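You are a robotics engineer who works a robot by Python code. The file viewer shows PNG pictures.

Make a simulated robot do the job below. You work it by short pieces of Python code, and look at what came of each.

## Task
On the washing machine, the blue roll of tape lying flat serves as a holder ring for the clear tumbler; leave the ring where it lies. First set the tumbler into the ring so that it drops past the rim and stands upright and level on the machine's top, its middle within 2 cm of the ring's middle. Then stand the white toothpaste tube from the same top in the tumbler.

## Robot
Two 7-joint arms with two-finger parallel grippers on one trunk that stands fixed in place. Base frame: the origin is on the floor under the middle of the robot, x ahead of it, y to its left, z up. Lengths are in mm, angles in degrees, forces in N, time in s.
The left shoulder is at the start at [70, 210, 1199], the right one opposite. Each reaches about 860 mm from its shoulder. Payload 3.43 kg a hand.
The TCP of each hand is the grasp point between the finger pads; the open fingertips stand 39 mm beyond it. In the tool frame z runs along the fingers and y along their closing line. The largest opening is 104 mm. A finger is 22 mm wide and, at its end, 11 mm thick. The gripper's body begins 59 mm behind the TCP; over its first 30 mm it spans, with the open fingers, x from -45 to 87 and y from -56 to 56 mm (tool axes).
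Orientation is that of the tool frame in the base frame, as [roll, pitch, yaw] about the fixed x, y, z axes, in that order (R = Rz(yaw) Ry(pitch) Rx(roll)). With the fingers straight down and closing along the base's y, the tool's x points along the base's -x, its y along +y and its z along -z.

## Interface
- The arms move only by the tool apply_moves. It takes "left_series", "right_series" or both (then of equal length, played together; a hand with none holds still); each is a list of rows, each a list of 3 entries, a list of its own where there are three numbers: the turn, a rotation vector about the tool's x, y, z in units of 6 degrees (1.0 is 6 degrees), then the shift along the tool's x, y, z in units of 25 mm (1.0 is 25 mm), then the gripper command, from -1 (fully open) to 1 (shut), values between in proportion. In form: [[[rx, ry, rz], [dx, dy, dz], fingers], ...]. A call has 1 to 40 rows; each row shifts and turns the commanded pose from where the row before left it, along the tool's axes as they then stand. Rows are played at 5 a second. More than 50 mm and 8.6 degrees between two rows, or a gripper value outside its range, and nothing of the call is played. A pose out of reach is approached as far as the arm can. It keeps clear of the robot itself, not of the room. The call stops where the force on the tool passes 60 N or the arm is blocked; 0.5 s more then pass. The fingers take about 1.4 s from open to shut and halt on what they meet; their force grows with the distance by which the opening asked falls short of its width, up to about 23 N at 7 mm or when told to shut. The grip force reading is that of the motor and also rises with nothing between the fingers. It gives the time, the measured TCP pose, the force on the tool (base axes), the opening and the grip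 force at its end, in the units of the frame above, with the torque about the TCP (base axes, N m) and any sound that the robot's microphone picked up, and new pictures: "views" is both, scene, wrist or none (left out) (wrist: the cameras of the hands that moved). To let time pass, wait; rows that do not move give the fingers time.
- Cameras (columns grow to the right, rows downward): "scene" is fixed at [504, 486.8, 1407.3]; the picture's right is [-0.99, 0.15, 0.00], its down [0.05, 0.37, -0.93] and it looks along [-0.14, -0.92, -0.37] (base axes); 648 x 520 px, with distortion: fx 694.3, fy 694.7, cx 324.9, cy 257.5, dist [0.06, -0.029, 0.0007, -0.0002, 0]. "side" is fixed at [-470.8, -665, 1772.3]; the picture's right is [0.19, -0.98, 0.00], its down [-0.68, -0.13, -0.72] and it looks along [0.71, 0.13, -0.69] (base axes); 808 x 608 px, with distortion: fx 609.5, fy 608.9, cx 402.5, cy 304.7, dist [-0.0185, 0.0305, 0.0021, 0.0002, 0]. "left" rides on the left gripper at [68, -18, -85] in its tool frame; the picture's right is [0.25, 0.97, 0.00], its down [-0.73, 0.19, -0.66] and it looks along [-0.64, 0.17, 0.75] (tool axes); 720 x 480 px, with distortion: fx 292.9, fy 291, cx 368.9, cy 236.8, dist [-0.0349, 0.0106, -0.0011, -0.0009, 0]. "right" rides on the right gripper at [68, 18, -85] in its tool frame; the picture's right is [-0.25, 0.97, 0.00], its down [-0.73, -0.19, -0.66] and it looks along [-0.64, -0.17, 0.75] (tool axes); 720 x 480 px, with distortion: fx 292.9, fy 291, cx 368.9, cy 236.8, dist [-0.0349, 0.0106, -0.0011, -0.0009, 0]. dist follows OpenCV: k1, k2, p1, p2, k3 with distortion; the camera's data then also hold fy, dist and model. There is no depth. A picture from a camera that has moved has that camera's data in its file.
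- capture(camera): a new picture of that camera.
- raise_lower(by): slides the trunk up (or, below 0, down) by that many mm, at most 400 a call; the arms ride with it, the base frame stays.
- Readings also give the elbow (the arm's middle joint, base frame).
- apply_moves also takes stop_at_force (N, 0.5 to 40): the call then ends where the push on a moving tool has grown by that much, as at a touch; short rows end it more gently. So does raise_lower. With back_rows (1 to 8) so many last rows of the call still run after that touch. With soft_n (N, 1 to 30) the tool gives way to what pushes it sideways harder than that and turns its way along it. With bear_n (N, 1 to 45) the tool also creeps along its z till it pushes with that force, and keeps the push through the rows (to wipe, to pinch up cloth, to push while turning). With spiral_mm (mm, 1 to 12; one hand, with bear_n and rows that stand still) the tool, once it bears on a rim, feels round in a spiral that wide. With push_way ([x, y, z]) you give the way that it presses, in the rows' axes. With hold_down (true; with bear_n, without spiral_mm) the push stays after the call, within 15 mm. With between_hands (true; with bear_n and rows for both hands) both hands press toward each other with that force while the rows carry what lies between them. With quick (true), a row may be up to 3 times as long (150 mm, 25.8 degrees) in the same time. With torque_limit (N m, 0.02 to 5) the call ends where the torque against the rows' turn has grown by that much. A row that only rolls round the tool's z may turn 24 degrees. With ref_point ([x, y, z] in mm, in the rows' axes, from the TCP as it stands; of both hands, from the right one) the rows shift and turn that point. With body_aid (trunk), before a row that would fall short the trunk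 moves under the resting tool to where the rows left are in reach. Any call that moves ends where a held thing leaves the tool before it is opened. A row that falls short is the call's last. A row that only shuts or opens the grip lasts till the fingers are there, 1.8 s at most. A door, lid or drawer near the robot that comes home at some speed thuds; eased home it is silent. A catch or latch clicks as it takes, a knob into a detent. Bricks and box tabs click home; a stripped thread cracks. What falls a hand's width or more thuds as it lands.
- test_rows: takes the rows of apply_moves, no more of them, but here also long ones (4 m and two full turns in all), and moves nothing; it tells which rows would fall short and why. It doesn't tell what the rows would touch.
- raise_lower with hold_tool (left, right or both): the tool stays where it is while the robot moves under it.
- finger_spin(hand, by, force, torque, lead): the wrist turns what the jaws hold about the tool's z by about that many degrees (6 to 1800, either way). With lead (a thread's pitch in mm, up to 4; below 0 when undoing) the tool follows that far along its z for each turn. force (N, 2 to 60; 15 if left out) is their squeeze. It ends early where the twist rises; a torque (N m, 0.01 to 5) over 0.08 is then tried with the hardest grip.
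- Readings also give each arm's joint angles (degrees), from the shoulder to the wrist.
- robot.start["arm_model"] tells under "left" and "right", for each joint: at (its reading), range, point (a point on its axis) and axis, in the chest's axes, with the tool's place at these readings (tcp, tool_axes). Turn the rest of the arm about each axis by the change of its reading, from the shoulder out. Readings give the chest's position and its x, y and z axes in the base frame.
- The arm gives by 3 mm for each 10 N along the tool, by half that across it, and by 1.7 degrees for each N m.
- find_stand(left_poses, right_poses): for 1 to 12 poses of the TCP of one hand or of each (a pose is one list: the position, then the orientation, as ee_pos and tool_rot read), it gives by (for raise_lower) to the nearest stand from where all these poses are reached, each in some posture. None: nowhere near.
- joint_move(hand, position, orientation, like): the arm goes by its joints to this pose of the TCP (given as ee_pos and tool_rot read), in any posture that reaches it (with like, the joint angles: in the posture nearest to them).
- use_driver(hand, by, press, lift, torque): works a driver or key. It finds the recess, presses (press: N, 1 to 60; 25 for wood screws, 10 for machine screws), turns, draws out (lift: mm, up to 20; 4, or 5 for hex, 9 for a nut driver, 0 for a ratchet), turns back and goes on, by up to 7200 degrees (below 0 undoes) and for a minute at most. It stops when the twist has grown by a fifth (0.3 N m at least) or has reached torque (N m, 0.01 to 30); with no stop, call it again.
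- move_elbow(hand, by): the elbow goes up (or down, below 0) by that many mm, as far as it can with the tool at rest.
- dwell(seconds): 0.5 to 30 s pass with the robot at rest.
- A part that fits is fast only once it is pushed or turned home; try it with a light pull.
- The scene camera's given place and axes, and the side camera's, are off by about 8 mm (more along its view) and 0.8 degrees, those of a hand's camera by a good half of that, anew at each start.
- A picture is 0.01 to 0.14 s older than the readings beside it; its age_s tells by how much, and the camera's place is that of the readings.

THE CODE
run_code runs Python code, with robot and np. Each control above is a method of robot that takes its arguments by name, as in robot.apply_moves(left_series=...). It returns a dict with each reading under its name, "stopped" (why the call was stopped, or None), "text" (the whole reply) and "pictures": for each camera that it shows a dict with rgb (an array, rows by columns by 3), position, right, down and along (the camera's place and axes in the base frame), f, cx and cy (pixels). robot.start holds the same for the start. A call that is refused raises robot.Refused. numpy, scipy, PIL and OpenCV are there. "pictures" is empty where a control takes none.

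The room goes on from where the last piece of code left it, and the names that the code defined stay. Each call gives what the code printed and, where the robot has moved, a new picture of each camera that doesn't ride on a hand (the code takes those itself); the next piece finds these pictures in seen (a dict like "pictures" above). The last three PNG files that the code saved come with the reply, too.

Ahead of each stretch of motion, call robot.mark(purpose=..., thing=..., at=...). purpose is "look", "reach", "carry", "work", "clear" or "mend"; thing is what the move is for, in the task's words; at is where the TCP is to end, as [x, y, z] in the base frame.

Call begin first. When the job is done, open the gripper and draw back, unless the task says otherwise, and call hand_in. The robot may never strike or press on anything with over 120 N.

Request:
begin()

```text
The code runs in /workdir/runs/start0.
clock: 0.0
left_ee_pos: [446.2, -21.1, 1342.2]
left_tool_rot: [179.9, 0.0, 179.9]
left_ft_force: [-0.6, 0.8, 0.1]
left_moment: [0.01, -0.03, 0.0]
left_gripper_width: 103.9
left_gripper_force: 0.0
left_joint angles: [164.5, -9.9, -144.8, 74.1, -23.5, 87.2, -167.1]
left_elbow: [186.7, 131.3, 1524.7]
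right_ee_pos: [411.8, -438.1, 1176.0]
right_tool_rot: [179.9, 0.0, -180.0]
right_ft_force: [-0.7, 0.2, -0.7]
right_moment: [-0.01, 0.0, -0.01]
right_gripper_width: 104.2
right_gripper_force: 0.2
right_joint angles: [-14.8, 136.9, 17.7, 99.7, -77.0, 43.3, 118.8]
right_elbow: [165.2, -445.3, 1448.4]
trunk travel left (down, up): [-693.0, 247.0]
chest position: [3.9, -2.5, 1197.4]
chest axes: [[1.0, 0.0, -0.0029], [0.0, 1.0, 0.002], [0.0029, -0.002, 1.0]]
at 0 s; pictures: scene, side
```

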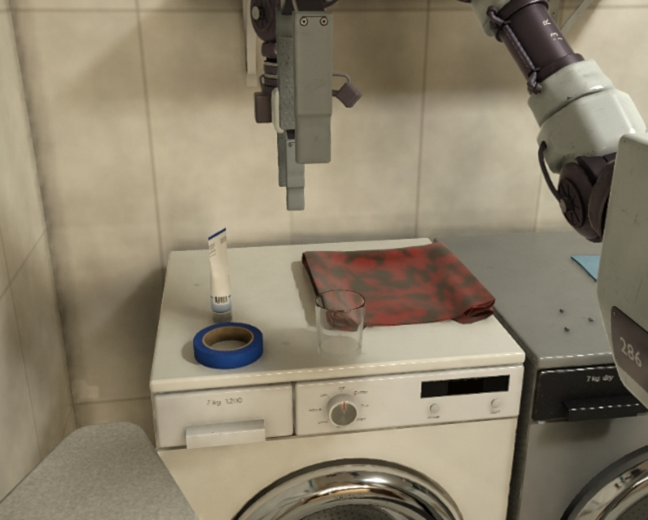

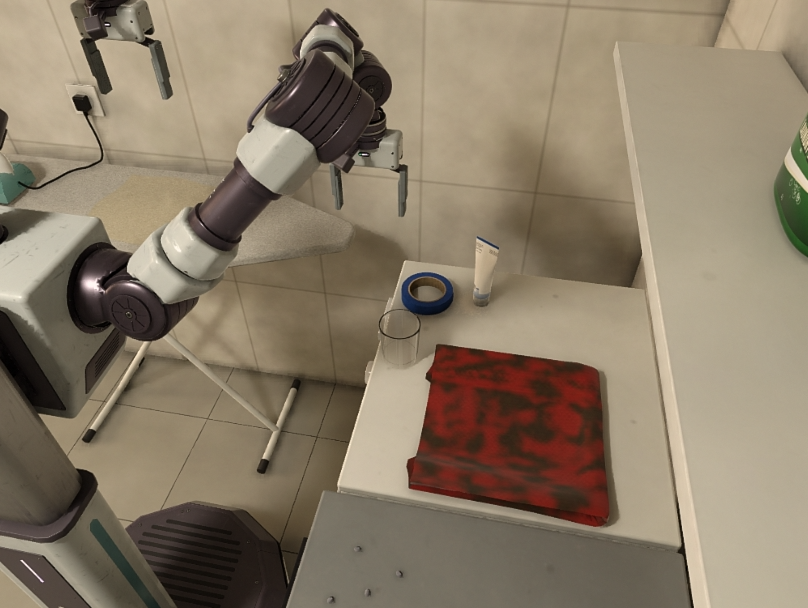

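```python
import cv2, json
from PIL import Image
print(robot.start.keys())
print(robot.start['arm_model'])
P={}
for c in ['scene','side','left','right']:
    r=robot.capture(camera=c)
    P[c]=r['pictures'][c]
    print(c,{k:v for k,v in P[c].items() if k!='rgb'})
    Image.fromarray(P[c]['rgb']).save(f'{c}0.png')
def crop(p,box,s,name):
    im=Image.fromarray(p['rgb']).crop(box); im=im.resize((im.width*s,im.height*s),Image.BICUBIC); im.save(name)
crop(P['scene'],(180,210,400,390),5,'a.png')
crop(P['side'],(360,220,520,380),6,'b.png')
Image.fromarray(P['right']['rgb']).save('c.png')
import os;print(os.getcwd())
```

```text
dict_keys(['stopped', 'text', 'clock', 'left_ee_pos', 'left_tool_rot', 'left_ft_force', 'left_moment', 'left_gripper_width', 'left_gripper_force', 'left_joint angles', 'left_elbow', 'right_ee_pos', 'right_tool_rot', 'right_ft_force', 'right_moment', 'right_gripper_width', 'right_gripper_force', 'right_joint angles', 'right_elbow', 'trunk travel left (down, up)', 'chest position', 'chest axes', 'pictures', 'arm_model'])
{'left': {'at': [164.46, -9.92, -144.77, 74.05, -23.51, 87.24, -167.09], 'range': [[-66.0, 170.0], [-23.0, 147.0], [-147.0, 147.0], [2.0, 144.0], [-84.0, 84.0], [-115.0, 115.0], [-172.0, 172.0]], 'point': [[66.5, 141.3, 0.2], [66.5, 212.0, 0.0], [94.3, 193.8, 101.2], [182.3, 134.2, 328.0], [362.9, 1.5, 349.8], [436.7, -15.4, 346.6], [437.0, -15.6, 291.6]], 'axis': [[0.0, -1.0, 0.002], [-0.9642, 0.0005, 0.2651], [-0.2611, 0.1703, -0.9502], [0.5935, 0.8046, -0.0189], [-0.0419, 0.0075, -0.9991], [0.2236, 0.9747, -0.0021], [-0.005, 0.0033, 1.0]], 'slides': [False, False, False, False, False, False, False], 'tcp': [437.7, -16.1, 147.1], 'tool_axes': [[-1.0, 0.0001, -0.005], [0.0001, 1.0, -0.0033], [0.005, -0.0033, -1.0]]}, 'right': {'at': [-14.83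, 136.87, 17.65, 99.75, -76.98, 43.34, 118.83], 'range': [[-66.0, 170.0], [-23.0, 147.0], [-147.0, 147.0], [2.0, 144.0], [-84.0, 84.0], [-115.0, 115.0], [-172.0, 172.0]], 'point': [[66.5, -136.4, 0.7], [66.5, -207.1, 0.9], [86.2, -279.8, 76.2], [161.6, -442.7, 250.8], [379.5, -387.5, 236.0], [404.8, -433.2, 181.2], [405.1, -433.4, 126.2]], 'axis': [[0.0, -1.0, 0.002], [-0.9674, 0.0005, 0.2532], [0.1847, -0.6823, 0.7074], [-0.1284, 0.6968, 0.7056], [0.3471, -0.6349, 0.6902], [0.8762, 0.482, 0.0029], [0.0051, -0.0033, -1.0]], 'slides': [False, False, False, False, False, False, False], 'tcp': [405.8, -433.9, -18.3], 'tool_axes': [[-1.0, 0.0002, -0.0051], [0.0002, 1.0, -0.0033], [0.0051, -0.0033, -1.0]]}}
scene {'position': array([ 504. ,  486.8, 1407.3]), 'right': array([-0.9892,  0.1466,  0.    ]), 'down': array([ 0.0544,  0.3668, -0.9287]), 'along': array([-0.1362, -0.9187, -0.3709]), 'f': 694.3, 'cx': 324.9, 'cy': 257.5, 'fy': 694.7, 'dist': array([ 0.06  , -0.029 ,  0.0007, -0.0002,  0.    ]), 'model': 'radial', 'age_s': 0.049}
side {'position': array([-470.8, -665. , 1772.3]), 'right': array([ 0.1856, -0.9826,  0.    ]), 'down': array([-0.6795, -0.1284, -0.7224]), 'along': array([ 0.7098,  0.1341, -0.6915]), 'f': 609.5, 'cx': 402.5, 'cy': 304.7, 'fy': 608.9, 'dist': array([-0.0185,  0.0305,  0.0021,  0.0002,  0.    ]), 'model': 'radial', 'age_s': 0.04}
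left {'position': array([ 376.7,  -38.1, 1427.8]), 'right': array([-0.2532,  0.9674,  0.0015]), 'down': array([0.7293, 0.1899, 0.6574]), 'along': array([ 0.6357,  0.1676, -0.7535]), 'f': 292.9, 'cx': 368.9, 'cy': 236.8, 'fy': 291.0, 'dist': array([-0.0349,  0.0106, -0.0011, -0.0009,  0.    ]), 'model': 'radial', 'age_s': 0.044}
right {'position': array([ 344.9, -422.2, 1261.1]), 'right': array([0.2529, 0.9674, 0.001 ]), 'down': array([ 0.7292, -0.1913,  0.657 ]), 'along': array([ 0.6358, -0.1654, -0.7539]), 'f': 292.9, 'cx': 368.9, 'cy': 236.8, 'fy': 291.0, 'dist': array([-0.0349,  0.0106, -0.0011, -0.0009,  0.    ]), 'model': 'radial', 'age_s': 0.038}
/workdir/runs/start0
at 0 s; pictures: a.png, b.png, c.png
```

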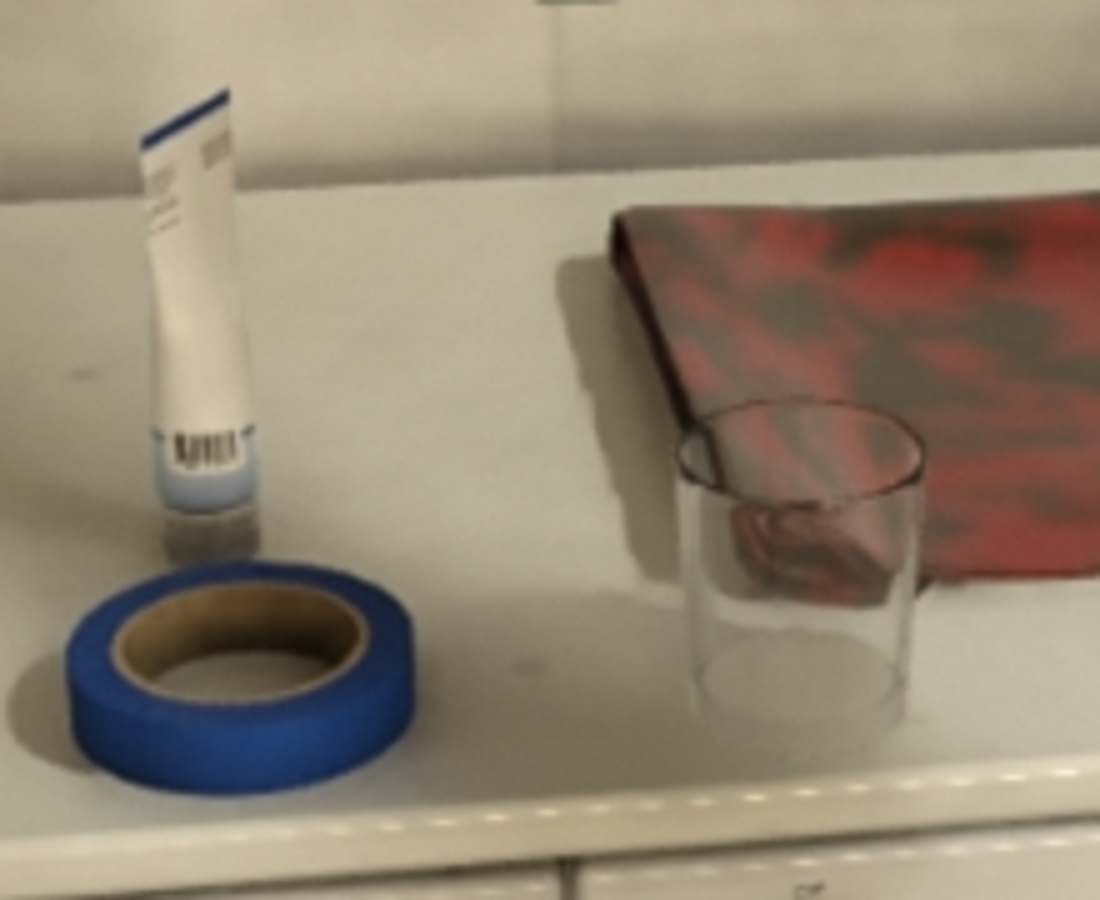

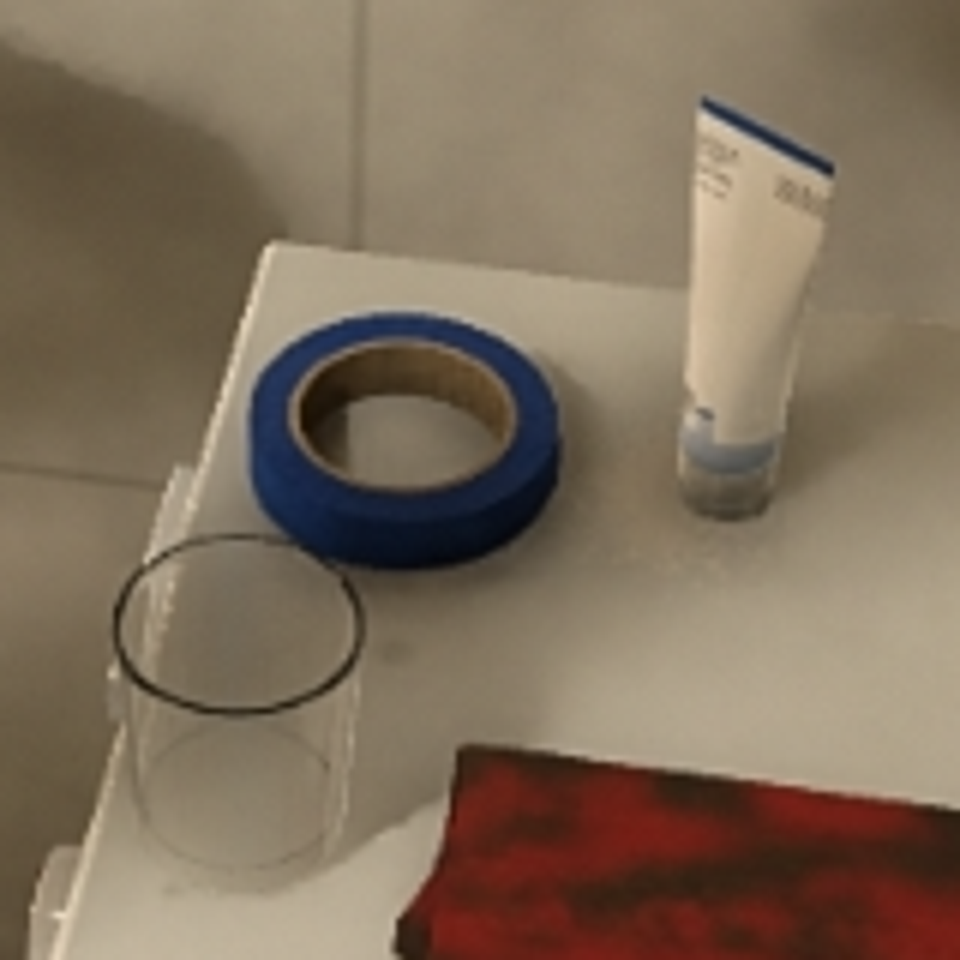

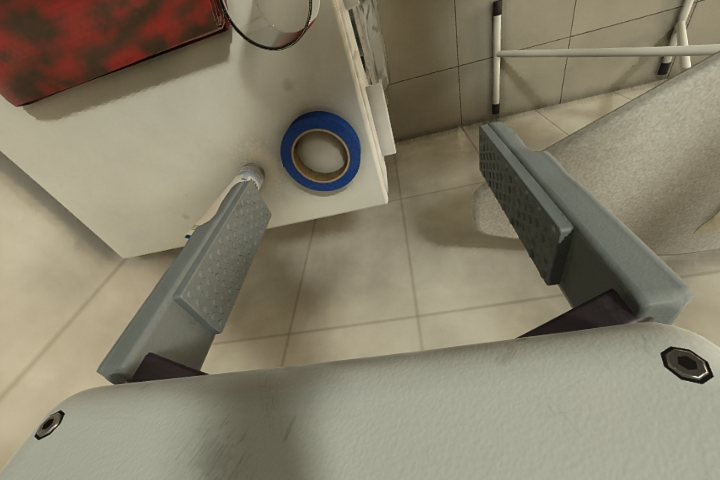

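```python
from scipy.spatial.transform import Rotation as Ro
from scipy.optimize import least_squares
def K(p): return np.array([[p['f'],0,p['cx']],[0,p.get('fy',p['f']),p['cy']],[0,0,1.]])
def RC(p):
    R=np.array([p['right'],p['down'],p['along']],float)
    u,s,vt=np.linalg.svd(R); return u@vt
def proj(p,X):
    X=np.atleast_2d(np.array(X,float)); Xc=(X-p['position'])@RC(p).T
    uv,_=cv2.projectPoints(Xc,np.zeros(3),np.zeros(3),K(p),np.array(p['dist'],float)); return uv.reshape(-1,2)
def rays(p,uv):
    uv=np.array(uv,float).reshape(-1,1,2)
    n=cv2.undistortPointsIter(uv,K(p),np.array(p['dist'],float),None,None,(3,50,1e-9)).reshape(-1,2)
    d=np.c_[n,np.ones(len(n))]@RC(p); return d/np.linalg.norm(d,axis=1)[:,None]
def tri(obs):
    A=np.zeros((3,3));b=np.zeros(3)
    for p,uv in obs:
        d=rays(p,uv)[0];M=np.eye(3)-np.outer(d,d);A+=M;b+=M@p['position']
    X=np.linalg.solve(A,b); return X,[np.round(proj(p,X)[0]-uv,1) for p,uv in obs]
def onz(p,uv,z):
    d=rays(p,uv); return p['position']+d*((z-p['position'][2])/d[:,2])[:,None]
sc=lambda x,y:(180+(x+.5)/5-.5,210+(y+.5)/5-.5)
sd=lambda x,y:(360+(x+.5)/6-.5,220+(y+.5)/6-.5)
print('ring',tri([(P['scene'],sc(241,643)),(P['side'],sd(403,415)),(P['right'],(320,154))]))
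print('ring',tri([(P['scene'],sc(241,643)),(P['side'],sd(403,415))]))
print('glass',tri([(P['scene'],sc(802,452)),(P['side'],sd(239,624))]))
print('tubeA',tri([(P['scene'],sc(142,143)),(P['side'],sd(703,99))]))
print('tubeB',tri([(P['scene'],sc(229,92)),(P['side'],sd(834,167))]))
print('corner',tri([(P['scene'],(150,380)),(P['side'],sd(272,243)),(P['right'],(387,203))]))
crop(P['right'],(170,0,410,260),4,'a.png')
Image.fromarray(P['left']['rgb']).save('b.png')
```

```text
ring (array([ 511.95276195, -534.27877086,  865.96159339]), [array([ 0.7, -2. ]), array([0.3, 2.4]), array([2.8, 2.9])])
ring (array([ 515.21881577, -531.76170175,  866.27526736]), [array([-1.3, -1.3]), array([-0.6,  1.2])])
glass (array([ 334.18475044, -505.68928417,  933.81024072]), [array([-1.1, -0.9]), array([-0.6,  1. ])])
tubeA (array([ 539.36414123, -628.14004366, 1006.69342984]), [array([-1.3, -1.6]), array([-0.6,  1.5])])
tubeB (array([ 509.73957354, -674.94718796, 1007.05796518]), [array([-1.2, -1.5]), array([-0.7,  1.6])])
corner (array([ 633.50671618, -462.71600334,  840.94975644]), [array([-0.4, -1.3]), array([0.2, 1.3]), array([1.2, 0.6])])
at 0 s; pictures: a.png, b.png
```

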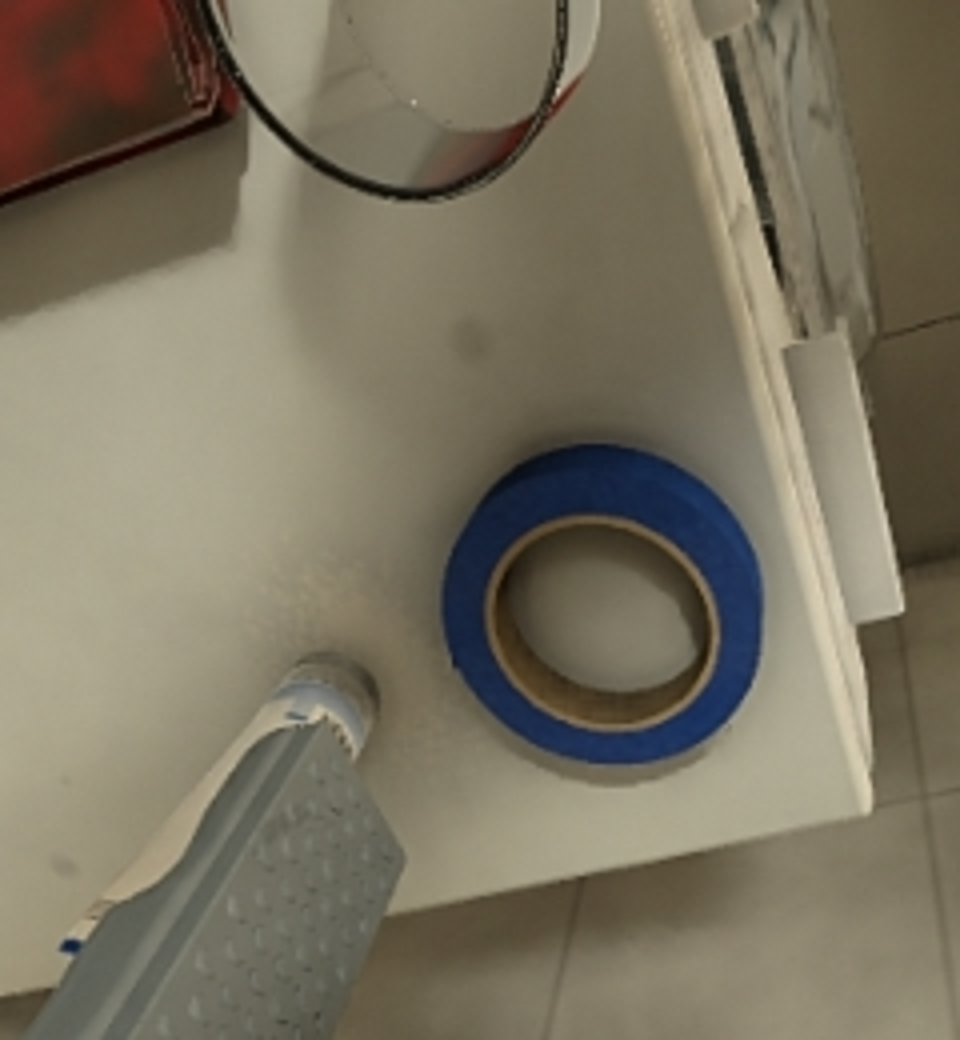

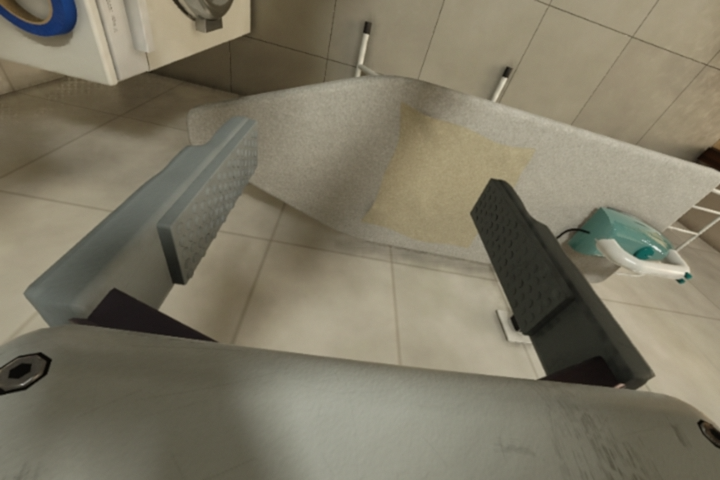

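```python
rw=lambda x,y:(170+(x+.5)/4-.5,(y+.5)/4-.5)
def circ(Q):
    A=np.c_[2*Q[:,:2],np.ones(len(Q))];s=np.linalg.lstsq(A,(Q[:,:2]**2).sum(1),rcond=None)[0]
    r=np.sqrt(s[2]+s[0]**2+s[1]**2);return np.round([s[0],s[1],2*r,np.std(np.linalg.norm(Q[:,:2]-s[:2],axis=1))],1)
print('glass side',circ(onz(P['side'],[sd(*q) for q in [(116,630),(362,620),(243,536),(238,713)]],934)))
print('glass scene',circ(onz(P['scene'],[sc(*q) for q in [(680,458),(924,452),(800,400),(803,505)]],934)))
print('glass right',circ(onz(P['right'],[rw(*q) for q in [(203,5),(250,98),(320,163),(420,195),(500,163),(548,95),(563,10)]],934)))
print('glass bottom scene',onz(P['scene'],[sc(*q) for q in [(695,712),(907,705)]],842))
print('glass bottom side',onz(P['side'],[sd(*q) for q in [(140,815),(335,815)]],842))
print('ring in side',circ(onz(P['side'],[sd(*q) for q in [(299,415),(507,417),(403,346),(403,484)]],866)))
print('ring in right',circ(onz(P['right'],[rw(*q) for q in [(496,610),(709,635),(598,525),(610,721)]],866)))
print('ring out right',circ(onz(P['right'],[rw(*q) for q in [(443,600),(615,763),(500,720),(720,715)]],866)))
print('ring in scene',circ(onz(P['scene'],[sc(*q) for q in [(122,650),(361,636),(243,586),(240,698)]],866)))
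print('tube base',tri([(P['scene'],sc(212,550)),(P['side'],sd(726,487)),(P['right'],rw(333,697))]))
for z in [1200,1300,1400,1500]:
    print(z,onz(P['side'],[(618,43),(692,607),(781,52)],z).round().tolist())
print(onz(P['scene'],[(170,252),(432,238),(524,352),(150,380)],841).round())
print(onz(P['side'],[(405,260),(645,291),(338,487),(680,549)],841).round())
print('towel',onz(P['side'],[(437,345),(598,365),(408,462)],860).round())
print(proj(P['scene'],[[500,-850,1300],[500,-850,1400],[500,-850,1350]]))
```

```text
glass side [ 3.376e+02 -5.062e+02  7.940e+01  1.000e-01]
glass scene [ 333.2 -502.5   78.1    0. ]
glass right [ 3.268e+02 -5.109e+02  7.950e+01  1.000e-01]
glass bottom scene [[ 367.71236171 -502.93424081  842.        ]
 [ 298.19154188 -497.33474927  842.        ]]
glass bottom side [[ 330.32298778 -473.19954289  842.        ]
 [ 342.57425695 -538.03481175  842.        ]]
ring in side [ 5.204e+02 -5.323e+02  7.620e+01  2.000e-01]
ring in right [ 510.9 -537.7   76.5    0. ]
ring out right [ 5.120e+02 -5.404e+02  1.099e+02  3.000e-01]
ring in scene [ 5.129e+02 -5.294e+02  7.680e+01  1.000e-01]
tube base (array([ 522.96678792, -654.97795622,  841.99071995]), [array([-0.2, -2.7]), array([0.7, 1.9]), array([3.5, 0.4])])
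1200 [[1144.0, -905.0, 1200.0], [-219.0, -881.0, 1200.0], [1156.0, -1287.0, 1200.0]]
1300 [[861.0, -863.0, 1300.0], [-263.0, -843.0, 1300.0], [871.0, -1178.0, 1300.0]]
1400 [[579.0, -821.0, 1400.0], [-307.0, -805.0, 1400.0], [587.0, -1069.0, 1400.0]]
1500 [[297.0, -779.0, 1500.0], [-351.0, -768.0, 1500.0], [303.0, -961.0, 1500.0]]
[[  634. -1000.   841.]
 [   28. -1002.   841.]
 [   35.  -457.   841.]
 [  633.  -459.   841.]]
[[  639.  -462.   841.]
 [  632. -1016.   841.]
 [   29.  -460.   841.]
 [   25. -1012.   841.]]
towel [[ 363. -579.  860.]
 [ 369. -897.  860.]
 [  86. -569.  860.]]
[[219.09327208  42.08232072]
 [215.57236443 -17.92545413]
 [217.3685854   12.58291828]]
at 0 s; pictures: none, as the robot has not moved
```

```python
np.set_printoptions(suppress=True,precision=2,linewidth=150)
def Rt(rpy): return Ro.from_euler('xyz',rpy,degrees=True).as_matrix()
def grab(c,n=6):
    ims=[]
    for i in range(n):
        r=robot.capture(camera=c); ims.append(r['pictures'][c]['rgb'].astype(float))
    p=dict(r['pictures'][c]); p['rgb']=np.clip(np.mean(ims,0)+.5,0,255).astype(np.uint8); p['f32']=np.mean(ims,0)
    p['reply']={k:v for k,v in r.items() if k!='pictures'}
    return p
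for c in P: P[c]=grab(c)
print(P['right']['reply'])
T0=np.array(robot.start['right_ee_pos']);R0=Rt(robot.start['right_tool_rot'])
print(R0.T@(P['right']['position']-T0), RC(P['right'])@R0)
def overlay(p,box,s,pts,name,lines=[]):
    im=Image.fromarray(p['rgb']).crop(box); im=np.array(im.resize((im.width*s,im.height*s),Image.BICUBIC))
    f=lambda q:((np.array(q)-box[:2]+.5)*s-.5)
    for q in pts:
        cv2.circle(im,tuple(np.round(f(q)).astype(int).tolist()),2,(255,0,0),-1)
    for L in lines:
        for q in L: cv2.circle(im,tuple(np.round(f(q)).astype(int).tolist()),1,(0,255,0),-1)
    Image.fromarray(im).save(name)
pts=proj(P['right'],[T0+R0@np.array([x,y,z]) for x in(-11,11) for y in (-52,52) for z in (39,0,-20)])
print(pts)
overlay(P['right'],(90,160,290,400),4,pts,'a.png')
overlay(P['right'],(460,110,700,350),4,pts,'b.png')
pp=[T0+R0@np.array([x,y,z]) for x in(-11,11) for y in (-52,52,-63,63) for z in (39,)]
overlay(P['side'],(310,110,430,230),8,proj(P['side'],pp),'c.png')
```

```text
{'stopped': None, 'text': 'taken', 'taken': ''}
[ 66.9   16.05 -85.07] [[-0.25  0.97  0.  ]
 [-0.73 -0.19 -0.66]
 [-0.64 -0.17  0.75]]
[[281.72 214.57]
 [261.37 268.8 ]
 [246.93 307.6 ]
 [484.65 170.14]
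 [515.88 220.78]
 [539.22 259.03]
 [261.67 179.28]
 [233.42 230.96]
 [212.5  269.57]
 [484.34 125.15]
 [520.34 169.1 ]
 [548.89 204.34]]
at 0 s; pictures: a.png, b.png, c.png
```

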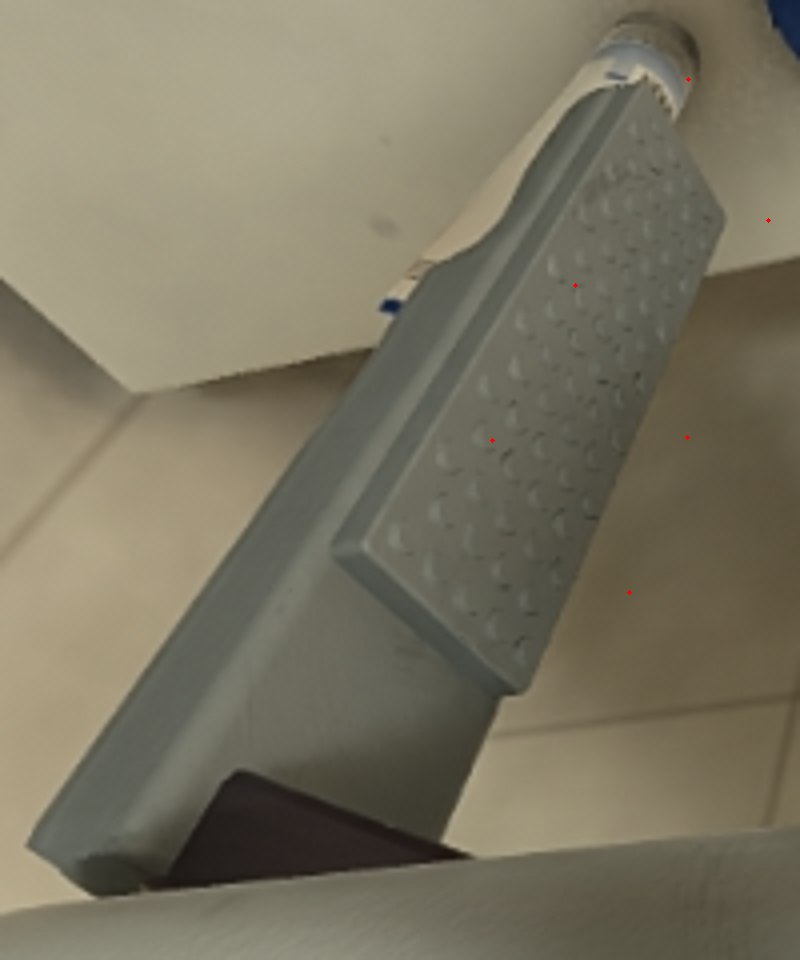

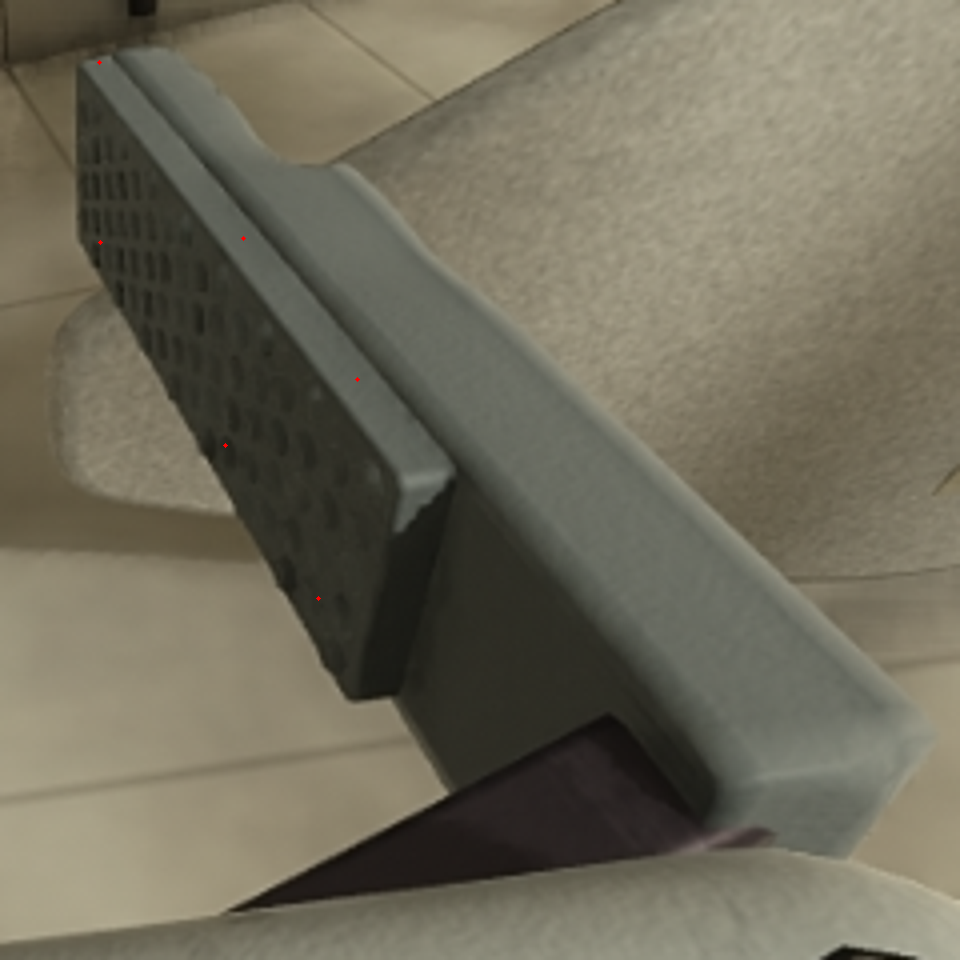

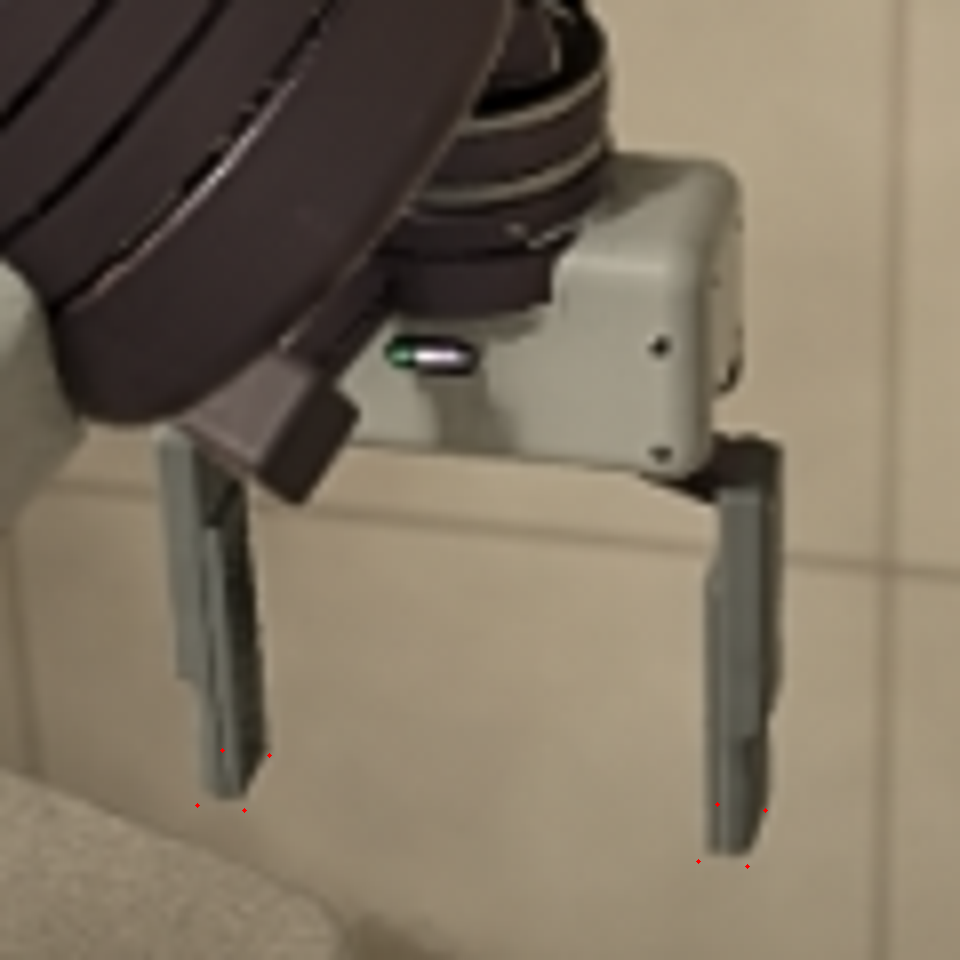

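```python
ca=lambda x,y:(90+(x+.5)/4-.5,160+(y+.5)/4-.5)
cb=lambda x,y:(460+(x+.5)/4-.5,110+(y+.5)/4-.5)
pad_uv=np.array([ca(645,80),ca(727,217),ca(363,545),ca(524,697),cb(78,62),cb(78,240),cb(401,484),cb(349,702)])
cpos0=R0.T@(P['right']['position']-T0); cR0=RC(P['right'])@R0
def camtool(d):
    R=cR0@Ro.from_rotvec(np.radians(d[3:6])).as_matrix().T
    p=dict(P['right']);p['position']=cpos0+d[:3];p['right'],p['down'],p['along']=R;return p
def padpts(g):
    w1,w2,zt,zb,h=g
    return np.array([[w1,-h,zt],[-w1,-h,zt],[w2,-h,zb],[-w2,-h,zb],[w1,h,zt],[-w1,h,zt],[w2,h,zb],[-w2,h,zb]])
def res(v):
    return np.r_[((proj(camtool(v[:6]),padpts(v[6:]))-pad_uv)/0.6).ravel(),v[:3]/3,v[3:6]/0.35,(v[6]-11)/1,(v[7]-11)/2,(v[8]-39)/0.7,(v[10]-52.1)/0.5]
s=least_squares(res,np.r_[np.zeros(6),11,11,39,-25,52]);print(s.x,s.fun,np.sqrt(np.diag(np.linalg.inv(s.jac.T@s.jac))))
print(cpos0+s.x[:3])
dcam=s.x[:6]
print(robot.find_stand(right_poses=[[330,-507,925,180,0,180],[513,-534,925,180,0,180],[524,-652,1000,180,0,237.7],[513,-534,1130,180,0,237.7]]))
```

```text
[ -2.56   3.26   2.3    0.09   0.1   -0.33  10.56  10.58  38.88 -29.87  52.33] [-0.01 -0.29 -0.26  0.39 -0.03  0.78  0.37 -1.06 -0.72  0.11  0.29 -0.2  -0.03 -0.43  0.29  0.64 -0.85  1.09  0.77  0.26  0.29 -0.94 -0.44 -0.21
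 -0.18  0.46] [0.62 0.42 1.28 0.13 0.17 0.15 0.17 0.15 0.68 0.92 0.46]
[ 64.34  19.3  -82.78]
{'stopped': None, 'text': 'by: None', 'by': None, 'pictures': {}}
at 0 s; pictures: scene, side
```

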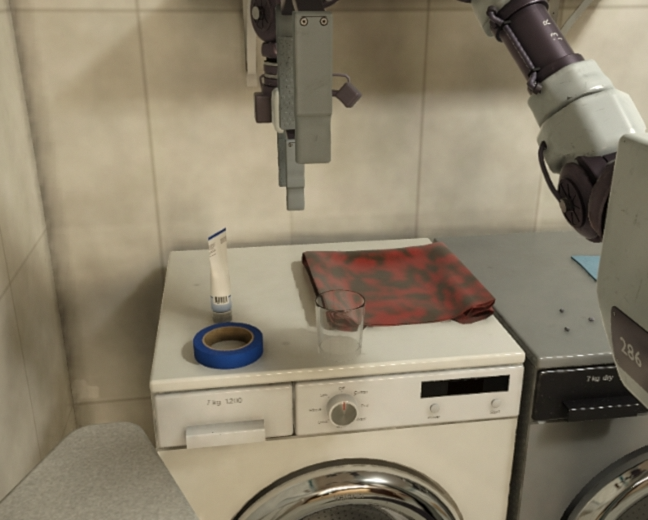

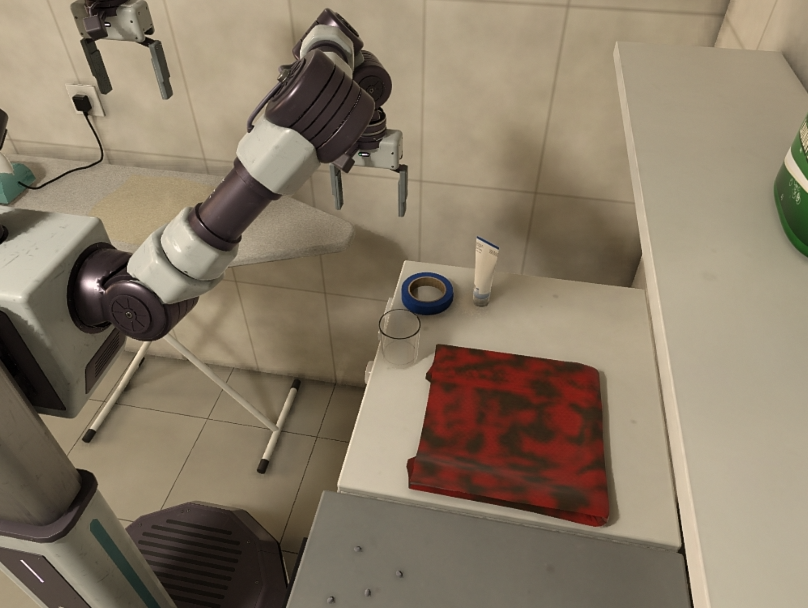

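```python
for q in [[330,-507,925,180,0,180],[513,-534,925,180,0,180],[513,-534,980,180,0,180],[524,-652,1000,180,0,237.7],[524,-652,1000,180,0,-122.3],[524,-652,1130,180,0,-122.3],[513,-534,1130,180,0,-122.3],[513,-534,1010,180,0,-122.3]]:
    print(q,robot.find_stand(right_poses=[q])['text'])
am=robot.start['arm_model']['right']
pts_=np.array(am['point']);print(np.linalg.norm(np.diff(pts_,axis=0),axis=1))
CH=np.array(robot.start['chest position']);CA=np.array(robot.start['chest axes']).T
def fk(q,CH=CH,allp=False):
    R=np.eye(3);t=np.zeros(3);out=[]
    for i in range(7):
        a=np.array(am['axis'][i]);a/=np.linalg.norm(a);p=np.array(am['point'][i])
        out.append(CH+CA@(R@p+t))
        Ri=Ro.from_rotvec(a*np.radians(q[i]-am['at'][i])).as_matrix()
        t=R@(p-Ri@p)+t;R=R@Ri
    X=CH+CA@(R@np.array(am['tcp'])+t);Rr=CA@R@np.array(am['tool_axes']).T
    return (X,Rr,np.array(out)) if allp else (X,Rr)
print(fk(am['at']))
for e in [2,20,40,60,80,99.75]:
    q=list(am['at']);q[3]=e;_,_,o=fk(q,allp=True);print(e,np.linalg.norm(o[5]-o[1]))
```

```text
[330, -507, 925, 180, 0, 180] by: 0.0
[513, -534, 925, 180, 0, 180] by: 0.0
[513, -534, 980, 180, 0, 180] by: 0.0
[524, -652, 1000, 180, 0, 237.7] by: None
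[524, -652, 1000, 180, 0, -122.3] by: None
[524, -652, 1130, 180, 0, -122.3] by: None
[513, -534, 1130, 180, 0, -122.3] by: 100.0
[513, -534, 1010, 180, 0, -122.3] by: 0.0
[ 70.7  106.51 250.41 225.27  75.71  55.  ]
(array([ 409.65, -436.36, 1177.06]), array([[-1.,  0.,  0.],
       [ 0.,  1., -0.],
       [-0., -0., -1.]]))
2 600.8645003553358
20 601.7034174249
40 586.1678872342151
60 553.8451849423589
80 505.9116192240755
99.75 445.0602742194474
at 0 s; pictures: scene, side
```

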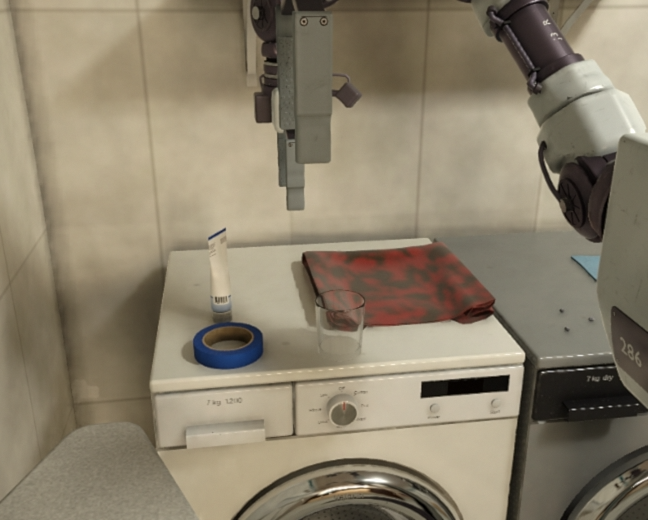

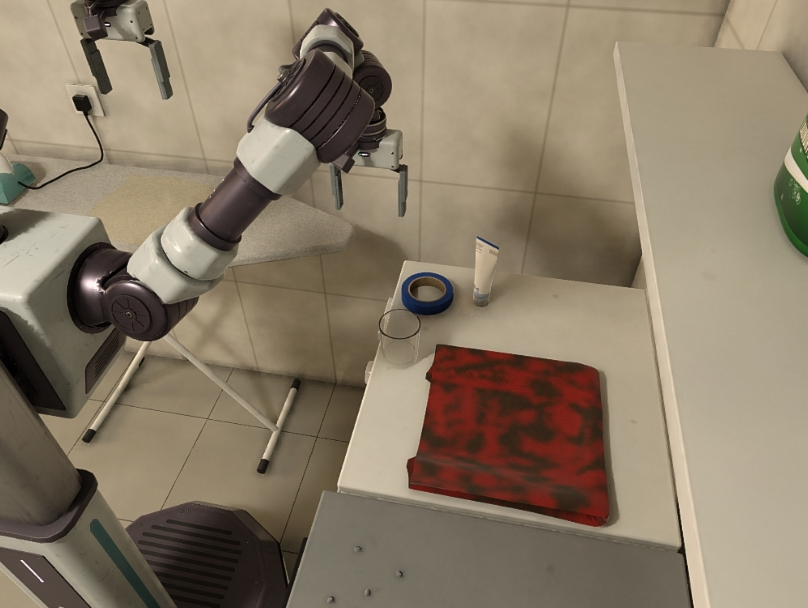

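```python
from scipy.ndimage import map_coordinates,gaussian_filter1d
def circle3(c,r,th): return np.c_[c[0]+r*np.cos(th),c[1]+r*np.sin(th),np.full(len(th),c[2])]
def handcam(p,d=None):
    d=dcam if d is None else d
    Rtool=RC(p).T@cR0; T=p['position']-Rtool@cpos0
    c=camtool(d); q=dict(p); q['position']=T+Rtool@c['position']; q['right'],q['down'],q['along']=RC(c)@Rtool.T
    return q
def edges(p,cam,c,r,mode,w=3.0,th=None):
    th=np.linspace(0,2*np.pi,72,endpoint=False) if th is None else th
    uv=proj(cam,circle3(c,r,th));t=proj(cam,circle3(c,r,th+.01))-uv;t/=np.linalg.norm(t,axis=1)[:,None]
    n=np.c_[t[:,1],-t[:,0]];o=proj(cam,circle3(c,r+1,th))-uv;n*=np.sign((n*o).sum(1))[:,None]
    I=p['f32'];H,W=I.shape[:2]
    if mode in('toblue','fromblue'): F=I[...,2]-I[...,0]
    else: F=I.mean(2)
    s=np.arange(-w,w+.01,.1);out=[]
    for a,b in zip(uv,n):
        L=a+s[:,None]*b
        if L.min()<1 or L[:,0].max()>W-2 or L[:,1].max()>H-2: continue
        v=map_coordinates(F,[L[:,1],L[:,0]],order=1);v=gaussian_filter1d(v,4,mode='nearest')
        g={'toblue':np.gradient(v),'fromblue':-np.gradient(v),'dark':-v,'up':np.gradient(v),'down':-np.gradient(v)}[mode]
        k=g.argmax()
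        if 3<k<len(s)-4: out.append(L[k])
    return np.array(out)
hc=handcam(P['right'])
print(circ(onz(hc,[rw(*q) for q in [(496,610),(709,635),(598,525),(610,721)]],866)),circ(onz(hc,[rw(*q) for q in [(203,5),(250,98),(320,163),(420,195),(500,163),(548,95),(563,10)]],934)))
OBS=[]
for c,rc,gc in [('scene',(512.9,-529.4),(333.2,-502.5)),('side',(520.4,-532.3),(337.6,-506.2)),('right',(510.9,-537.7),(326.8,-510.9))]:
    e=edges(P[c],P[c],[*rc,866],41.3,'toblue',2);g=edges(P[c],P[c],[*gc,934],39.6,'dark',2)
    print(c,len(e),circ(onz(P[c],e,866)),len(g),circ(onz(P[c],g,934)))
    OBS+=[(c,P[c],'ring',e),(c,P[c],'glass',g)]
def fixcam(p,d):
    q=dict(p);q['position']=p['position']+d[:3];q['right'],q['down'],q['along']=RC(p)@Ro.from_rotvec(np.radians(d[3:6])).as_matrix().T;return q
PTS={'tubeA':[('scene',P['scene'],sc(142,143)),('side',P['side'],sd(703,99))],
     'tubeB':[('scene',P['scene'],sc(229,92)),('side',P['side'],sd(834,167)),('right',P['right'],rw(60,947))],
     'corner':[('scene',P['scene'],(150,380)),('side',P['side'],sd(272,243)),('right',P['right'],rw(866,813))],
     'stain':[('scene',P['scene'],sc(527,667)),('side',P['side'],sd(393,653)),('right',P['right'],rw(470,340))]}
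cs=lambda x,y:(310+(x+.5)/8-.5,110+(y+.5)/8-.5)
ANCH=[('side',P['side'],T0+R0@[10.5,57.5,39],cs(225,799)),('side',P['side'],T0+R0@[10.5,-57.5,39],cs(727,855)),('scene',P['scene'],T0+R0@[0,62,39],(295.5,209.5))]
def bundle(circs):
    names=list(circs);pn=list(PTS)
    x0=np.r_[dcam,10.56,10.58,38.9,-29.9,52.3,np.zeros(12),np.ravel([circs[n] for n in names]),np.ravel([tri([(p,uv) for _,p,uv in PTS[n]])[0] for n in pn])]
    def cam(v,c,p): return handcam(p,v[:6]) if c=='right' else fixcam(p,v[11:17] if c=='scene' else v[17:23])
    def f(v):
        r=[res(v[:11]),v[11:14]/6,v[14:17]/.5,v[17:20]/6,v[20:23]/.5]
        for c,p,n,e in OBS:
            k=23+4*names.index(n);C=v[k:k+3];rad=v[k+3];cm=cam(v,c,p)
            Q=onz(cm,e,C[2]);th=np.arctan2(Q[:,1]-C[1],Q[:,0]-C[0])
            uv=proj(cm,circle3(C,rad,th));t=proj(cm,circle3(C,rad,th+.001))-uv;t/=np.linalg.norm(t,axis=1)[:,None]
            r.append(((e-uv)[:,0]*t[:,1]-(e-uv)[:,1]*t[:,0])/0.8)
        k=23+4*len(names)
        for i,n in enumerate(pn):
            for c,p,uv in PTS[n]: r.append((proj(cam(v,c,p),v[k+3*i:k+3*i+3])[0]-uv)/0.7)
        for c,p,X,uv in ANCH: r.append((proj(cam(v,c,p),X)[0]-uv)/0.7)
        return np.concatenate(r)
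    s=least_squares(f,x0,loss='soft_l1');v=s.x;sd_=np.sqrt(np.diag(np.linalg.inv(s.jac.T@s.jac)))
    print('rms',np.sqrt(np.mean(s.fun**2)),'hand',v[:11],'\nscene',v[11:17],'side',v[17:23])
    out={}
    for i,n in enumerate(names): out[n]=v[23+4*i:27+4*i];print(n,out[n],sd_[23+4*i:27+4*i])
    k=23+4*len(names)
    for i,n in enumerate(pn): out[n]=v[k+3*i:k+3*i+3];print(n,out[n],[np.round(proj(cam(v,c,p),out[n])[0]-uv,1).tolist() for c,p,uv in PTS[n]])
    print('anch',[np.round(proj(cam(v,c,p),X)[0]-uv,1).tolist() for c,p,X,uv in ANCH])
    out['v']=v;return out
B=bundle({'ring':[513,-534,866,41],'glass':[332,-507,934,39.6]})
```

```text
[ 512.4 -533.4   76.     0. ] [ 329.3 -507.7   79.     0.1]
scene 72 [ 513.2 -529.3   83.9    0.3] 67 [ 333.3 -502.3   79.7    1.6]
side 72 [ 520.2 -531.9   85.     0.3] 66 [ 337.6 -506.    79.3    0.6]
right 72 [ 511.2 -537.9   84.9    0.1] 32 [ 326.4 -510.9   79.9    0.4]
rms 0.40376990684744507 hand [ -2.63   3.27   2.17   0.1    0.14  -0.33  10.56  10.55  38.78 -29.98  52.31] 
scene [-2.83 -0.93 12.47  0.26 -0.02 -0.03] side [ 0.17  0.78 -0.52  0.1   0.12 -0.08]
ring [ 510.21 -532.08  871.45   41.75] [1.18 0.94 1.84 0.21]
glass [ 329.02 -506.24  939.44   39.27] [0.81 0.62 1.39 0.22]
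tubeA [ 534.18 -628.43 1010.85] [[-0.1, -0.1], [-0.0, 0.1]]
tubeB [ 504.32 -674.88 1011.05] [[0.0, -0.0], [-0.1, 0.3], [-0.0, 0.2]]
corner [ 629.21 -461.54  845.69] [[0.5, 0.5], [-0.1, -0.3], [-0.2, 0.7]]
stain [ 414.87 -545.47  846.09] [[0.4, 0.1], [0.4, -0.3], [0.1, 0.0]]
anch [[-0.1, -0.1], [-0.1, -0.3], [-0.1, 0.0]]
at 0 s; pictures: none, as the robot has not moved
```

```python
from scipy.spatial.transform import Slerp
from scipy.interpolate import CubicSpline
dcam=B['v'][:6]
RD=Rt([180,0,180])
def Rlean(yaw,tilt): return Ro.from_euler('z',yaw,degrees=True).as_matrix()@Ro.from_euler('y',-tilt,degrees=True).as_matrix()@RD
def rows_from(T,R,poses):
    rows=[]
    for X,Q,g in poses:
        X=np.array(X,float)
        rows.append([(np.degrees(Ro.from_matrix(R.T@Q).as_rotvec())/6).tolist(),((R.T@(X-T))/25).tolist(),float(g)]);T,R=X,Q
    return rows
def gw(w): return float(np.clip(1-2*w/104,-1,1))
def bez(ctrl,R_a,R_b,n,g0,g1=None,rs=(0,1),gs=(0,1)):
    from math import comb
    C=np.array(ctrl,float);m=len(C)-1;u=np.linspace(0,1,400)
    pts=sum(comb(m,i)*(u**i*(1-u)**(m-i))[:,None]*C[i] for i in range(m+1))
    L=np.r_[0,np.cumsum(np.linalg.norm(np.diff(pts,axis=0),axis=1))];L/=max(L[-1],1e-9)
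    sl=Slerp([0,1],Ro.from_matrix([R_a,R_b]));out=[];g1=g0 if g1 is None else g1
    for k in range(1,n+1):
        t=k/n;s=0.3*t+0.7*(1-np.cos(np.pi*t))/2
        X=np.array([np.interp(s,L,pts[:,j]) for j in range(3)])
        a=np.clip((s-rs[0])/(rs[1]-rs[0]),0,1);b=np.clip((s-gs[0])/(gs[1]-gs[0]),0,1)
        out.append((X,sl(a).as_matrix(),g0+(g1-g0)*b))
    return out
print(Rlean(-32.7,30)[:,2],Rlean(-32.7,30)[:,1])
for yaw0 in (0,-32.7):
  for tilt in (30,40,50):
    RG=Rlean(yaw0,0);RT=Rlean(-32.7,tilt)
    seq=[([329,-506,1005],RG,-1),([329,-506,930],RG,-1),([329,-506,975],RG,-1),([510,-532,975],RG,-1),([510,-532,928],RG,-1),([510,-532,1000],RG,-1),(np.array([519,-652,985])-RT[:,2]*70,RT,-1),([519,-652,985],RT,-1),([519,-652,1100],RT,-1),([510,-532,1100],RT,-1),([510,-532,990],RT,-1)]
    print(yaw0,tilt,robot.test_rows(right_series=rows_from(T0,R0,seq))['text'])
```

```text
[ 0.42 -0.27 -0.87] [0.54 0.84 0.  ]
0 30 every row is in reach
0 40 every row is in reach
0 50 every row is in reach
-32.7 30 every row is in reach
-32.7 40 every row is in reach
-32.7 50 every row is in reach
at 0 s; pictures: scene, side
```

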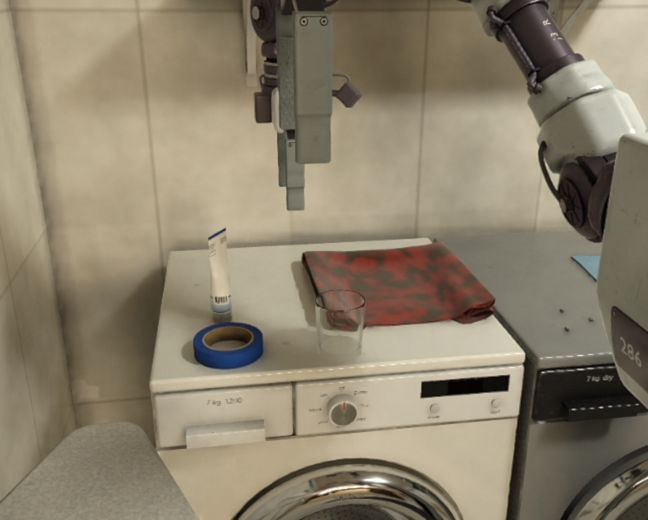

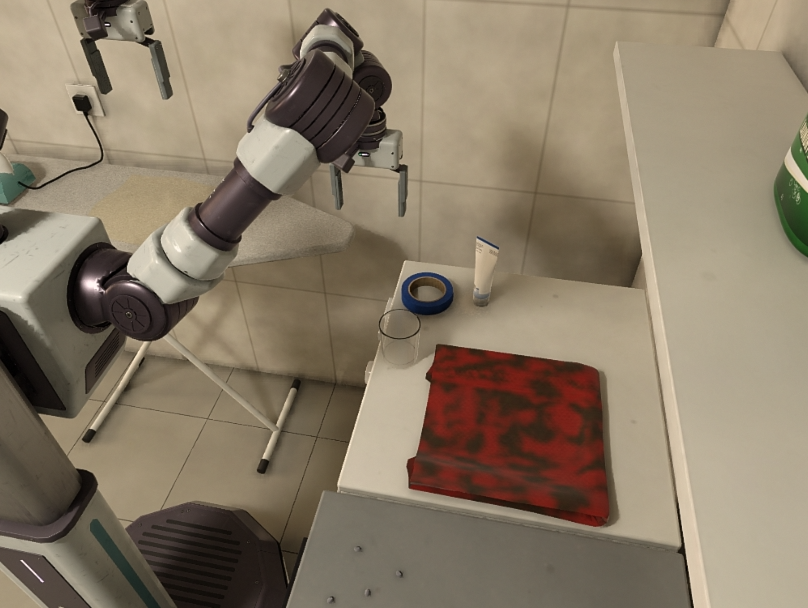

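```python
ST={'T':T0.copy(),'R':R0.copy()}
def play(poses,frm=None,**kw):
    T,R=(ST['T'],ST['R']) if frm is None else frm
    r=robot.apply_moves(right_series=rows_from(T,R,poses),**kw)
    ST['T']=np.array(r['right_ee_pos']);ST['R']=Rt(r['right_tool_rot']);ST['r']=r
    print(r['text']);print('err',ST['T']-poses[-1][0],np.degrees(Ro.from_matrix(ST['R']@poses[-1][1].T).as_rotvec()))
    return r
robot.mark(purpose='reach',thing='clear tumbler',at=[329,-506,930])
r=play(bez([T0,[329,-506,1090],[329,-506,1000]],R0,RD,10,-1))
H1=grab('right');S1=grab('scene');D1=grab('side')
hc=handcam(H1);th=np.linspace(0,2*np.pi,60)
overlay(H1,(0,0,720,480),2,proj(hc,[B['tubeA'],B['tubeB'],B['stain'],B['corner']]),'a.png',[proj(hc,circle3(B[n][:3],B[n][3],th)) for n in('ring','glass')])
```

```text
clock: 3.0
left_ee_pos: [446.3, -21.3, 1342.3]
left_tool_rot: [179.8, -0.1, 179.9]
left_ft_force: [0.1, 0.2, -0.9]
left_moment: [0.02, 0.01, -0.01]
left_gripper_width: 103.9
left_gripper_force: 0.1
left_joint angles: [164.4, -10.0, -145.0, 73.9, -23.4, 87.4, -167.2]
left_elbow: [186.9, 131.2, 1524.8]
right_ee_pos: [329.0, -506.4, 1001.4]
right_tool_rot: [179.8, -0.1, -180.0]
right_ft_force: [0.2, 0.1, -0.5]
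right_moment: [0.0, 0.02, 0.01]
right_gripper_width: 104.2
right_gripper_force: 0.1
right_joint angles: [-3.2, 116.2, -9.3, 115.9, -66.9, 17.9, 118.1]
right_elbow: [108.5, -529.6, 1346.7]
right joints allow a turn about the tool's z of: [50.0, -300.0]
trunk travel left (down, up): [-693.0, 247.0]
chest position: [2.5, -2.3, 1196.9]
chest axes: [[1.0, 0.0, -0.0026], [0.0, 1.0, 0.0025], [0.0026, -0.0025, 1.0]]
err [ 0.  -0.4  1.4] [ 0.2  0.1 -0. ]
at 3 s; pictures: scene, side, a.png
```

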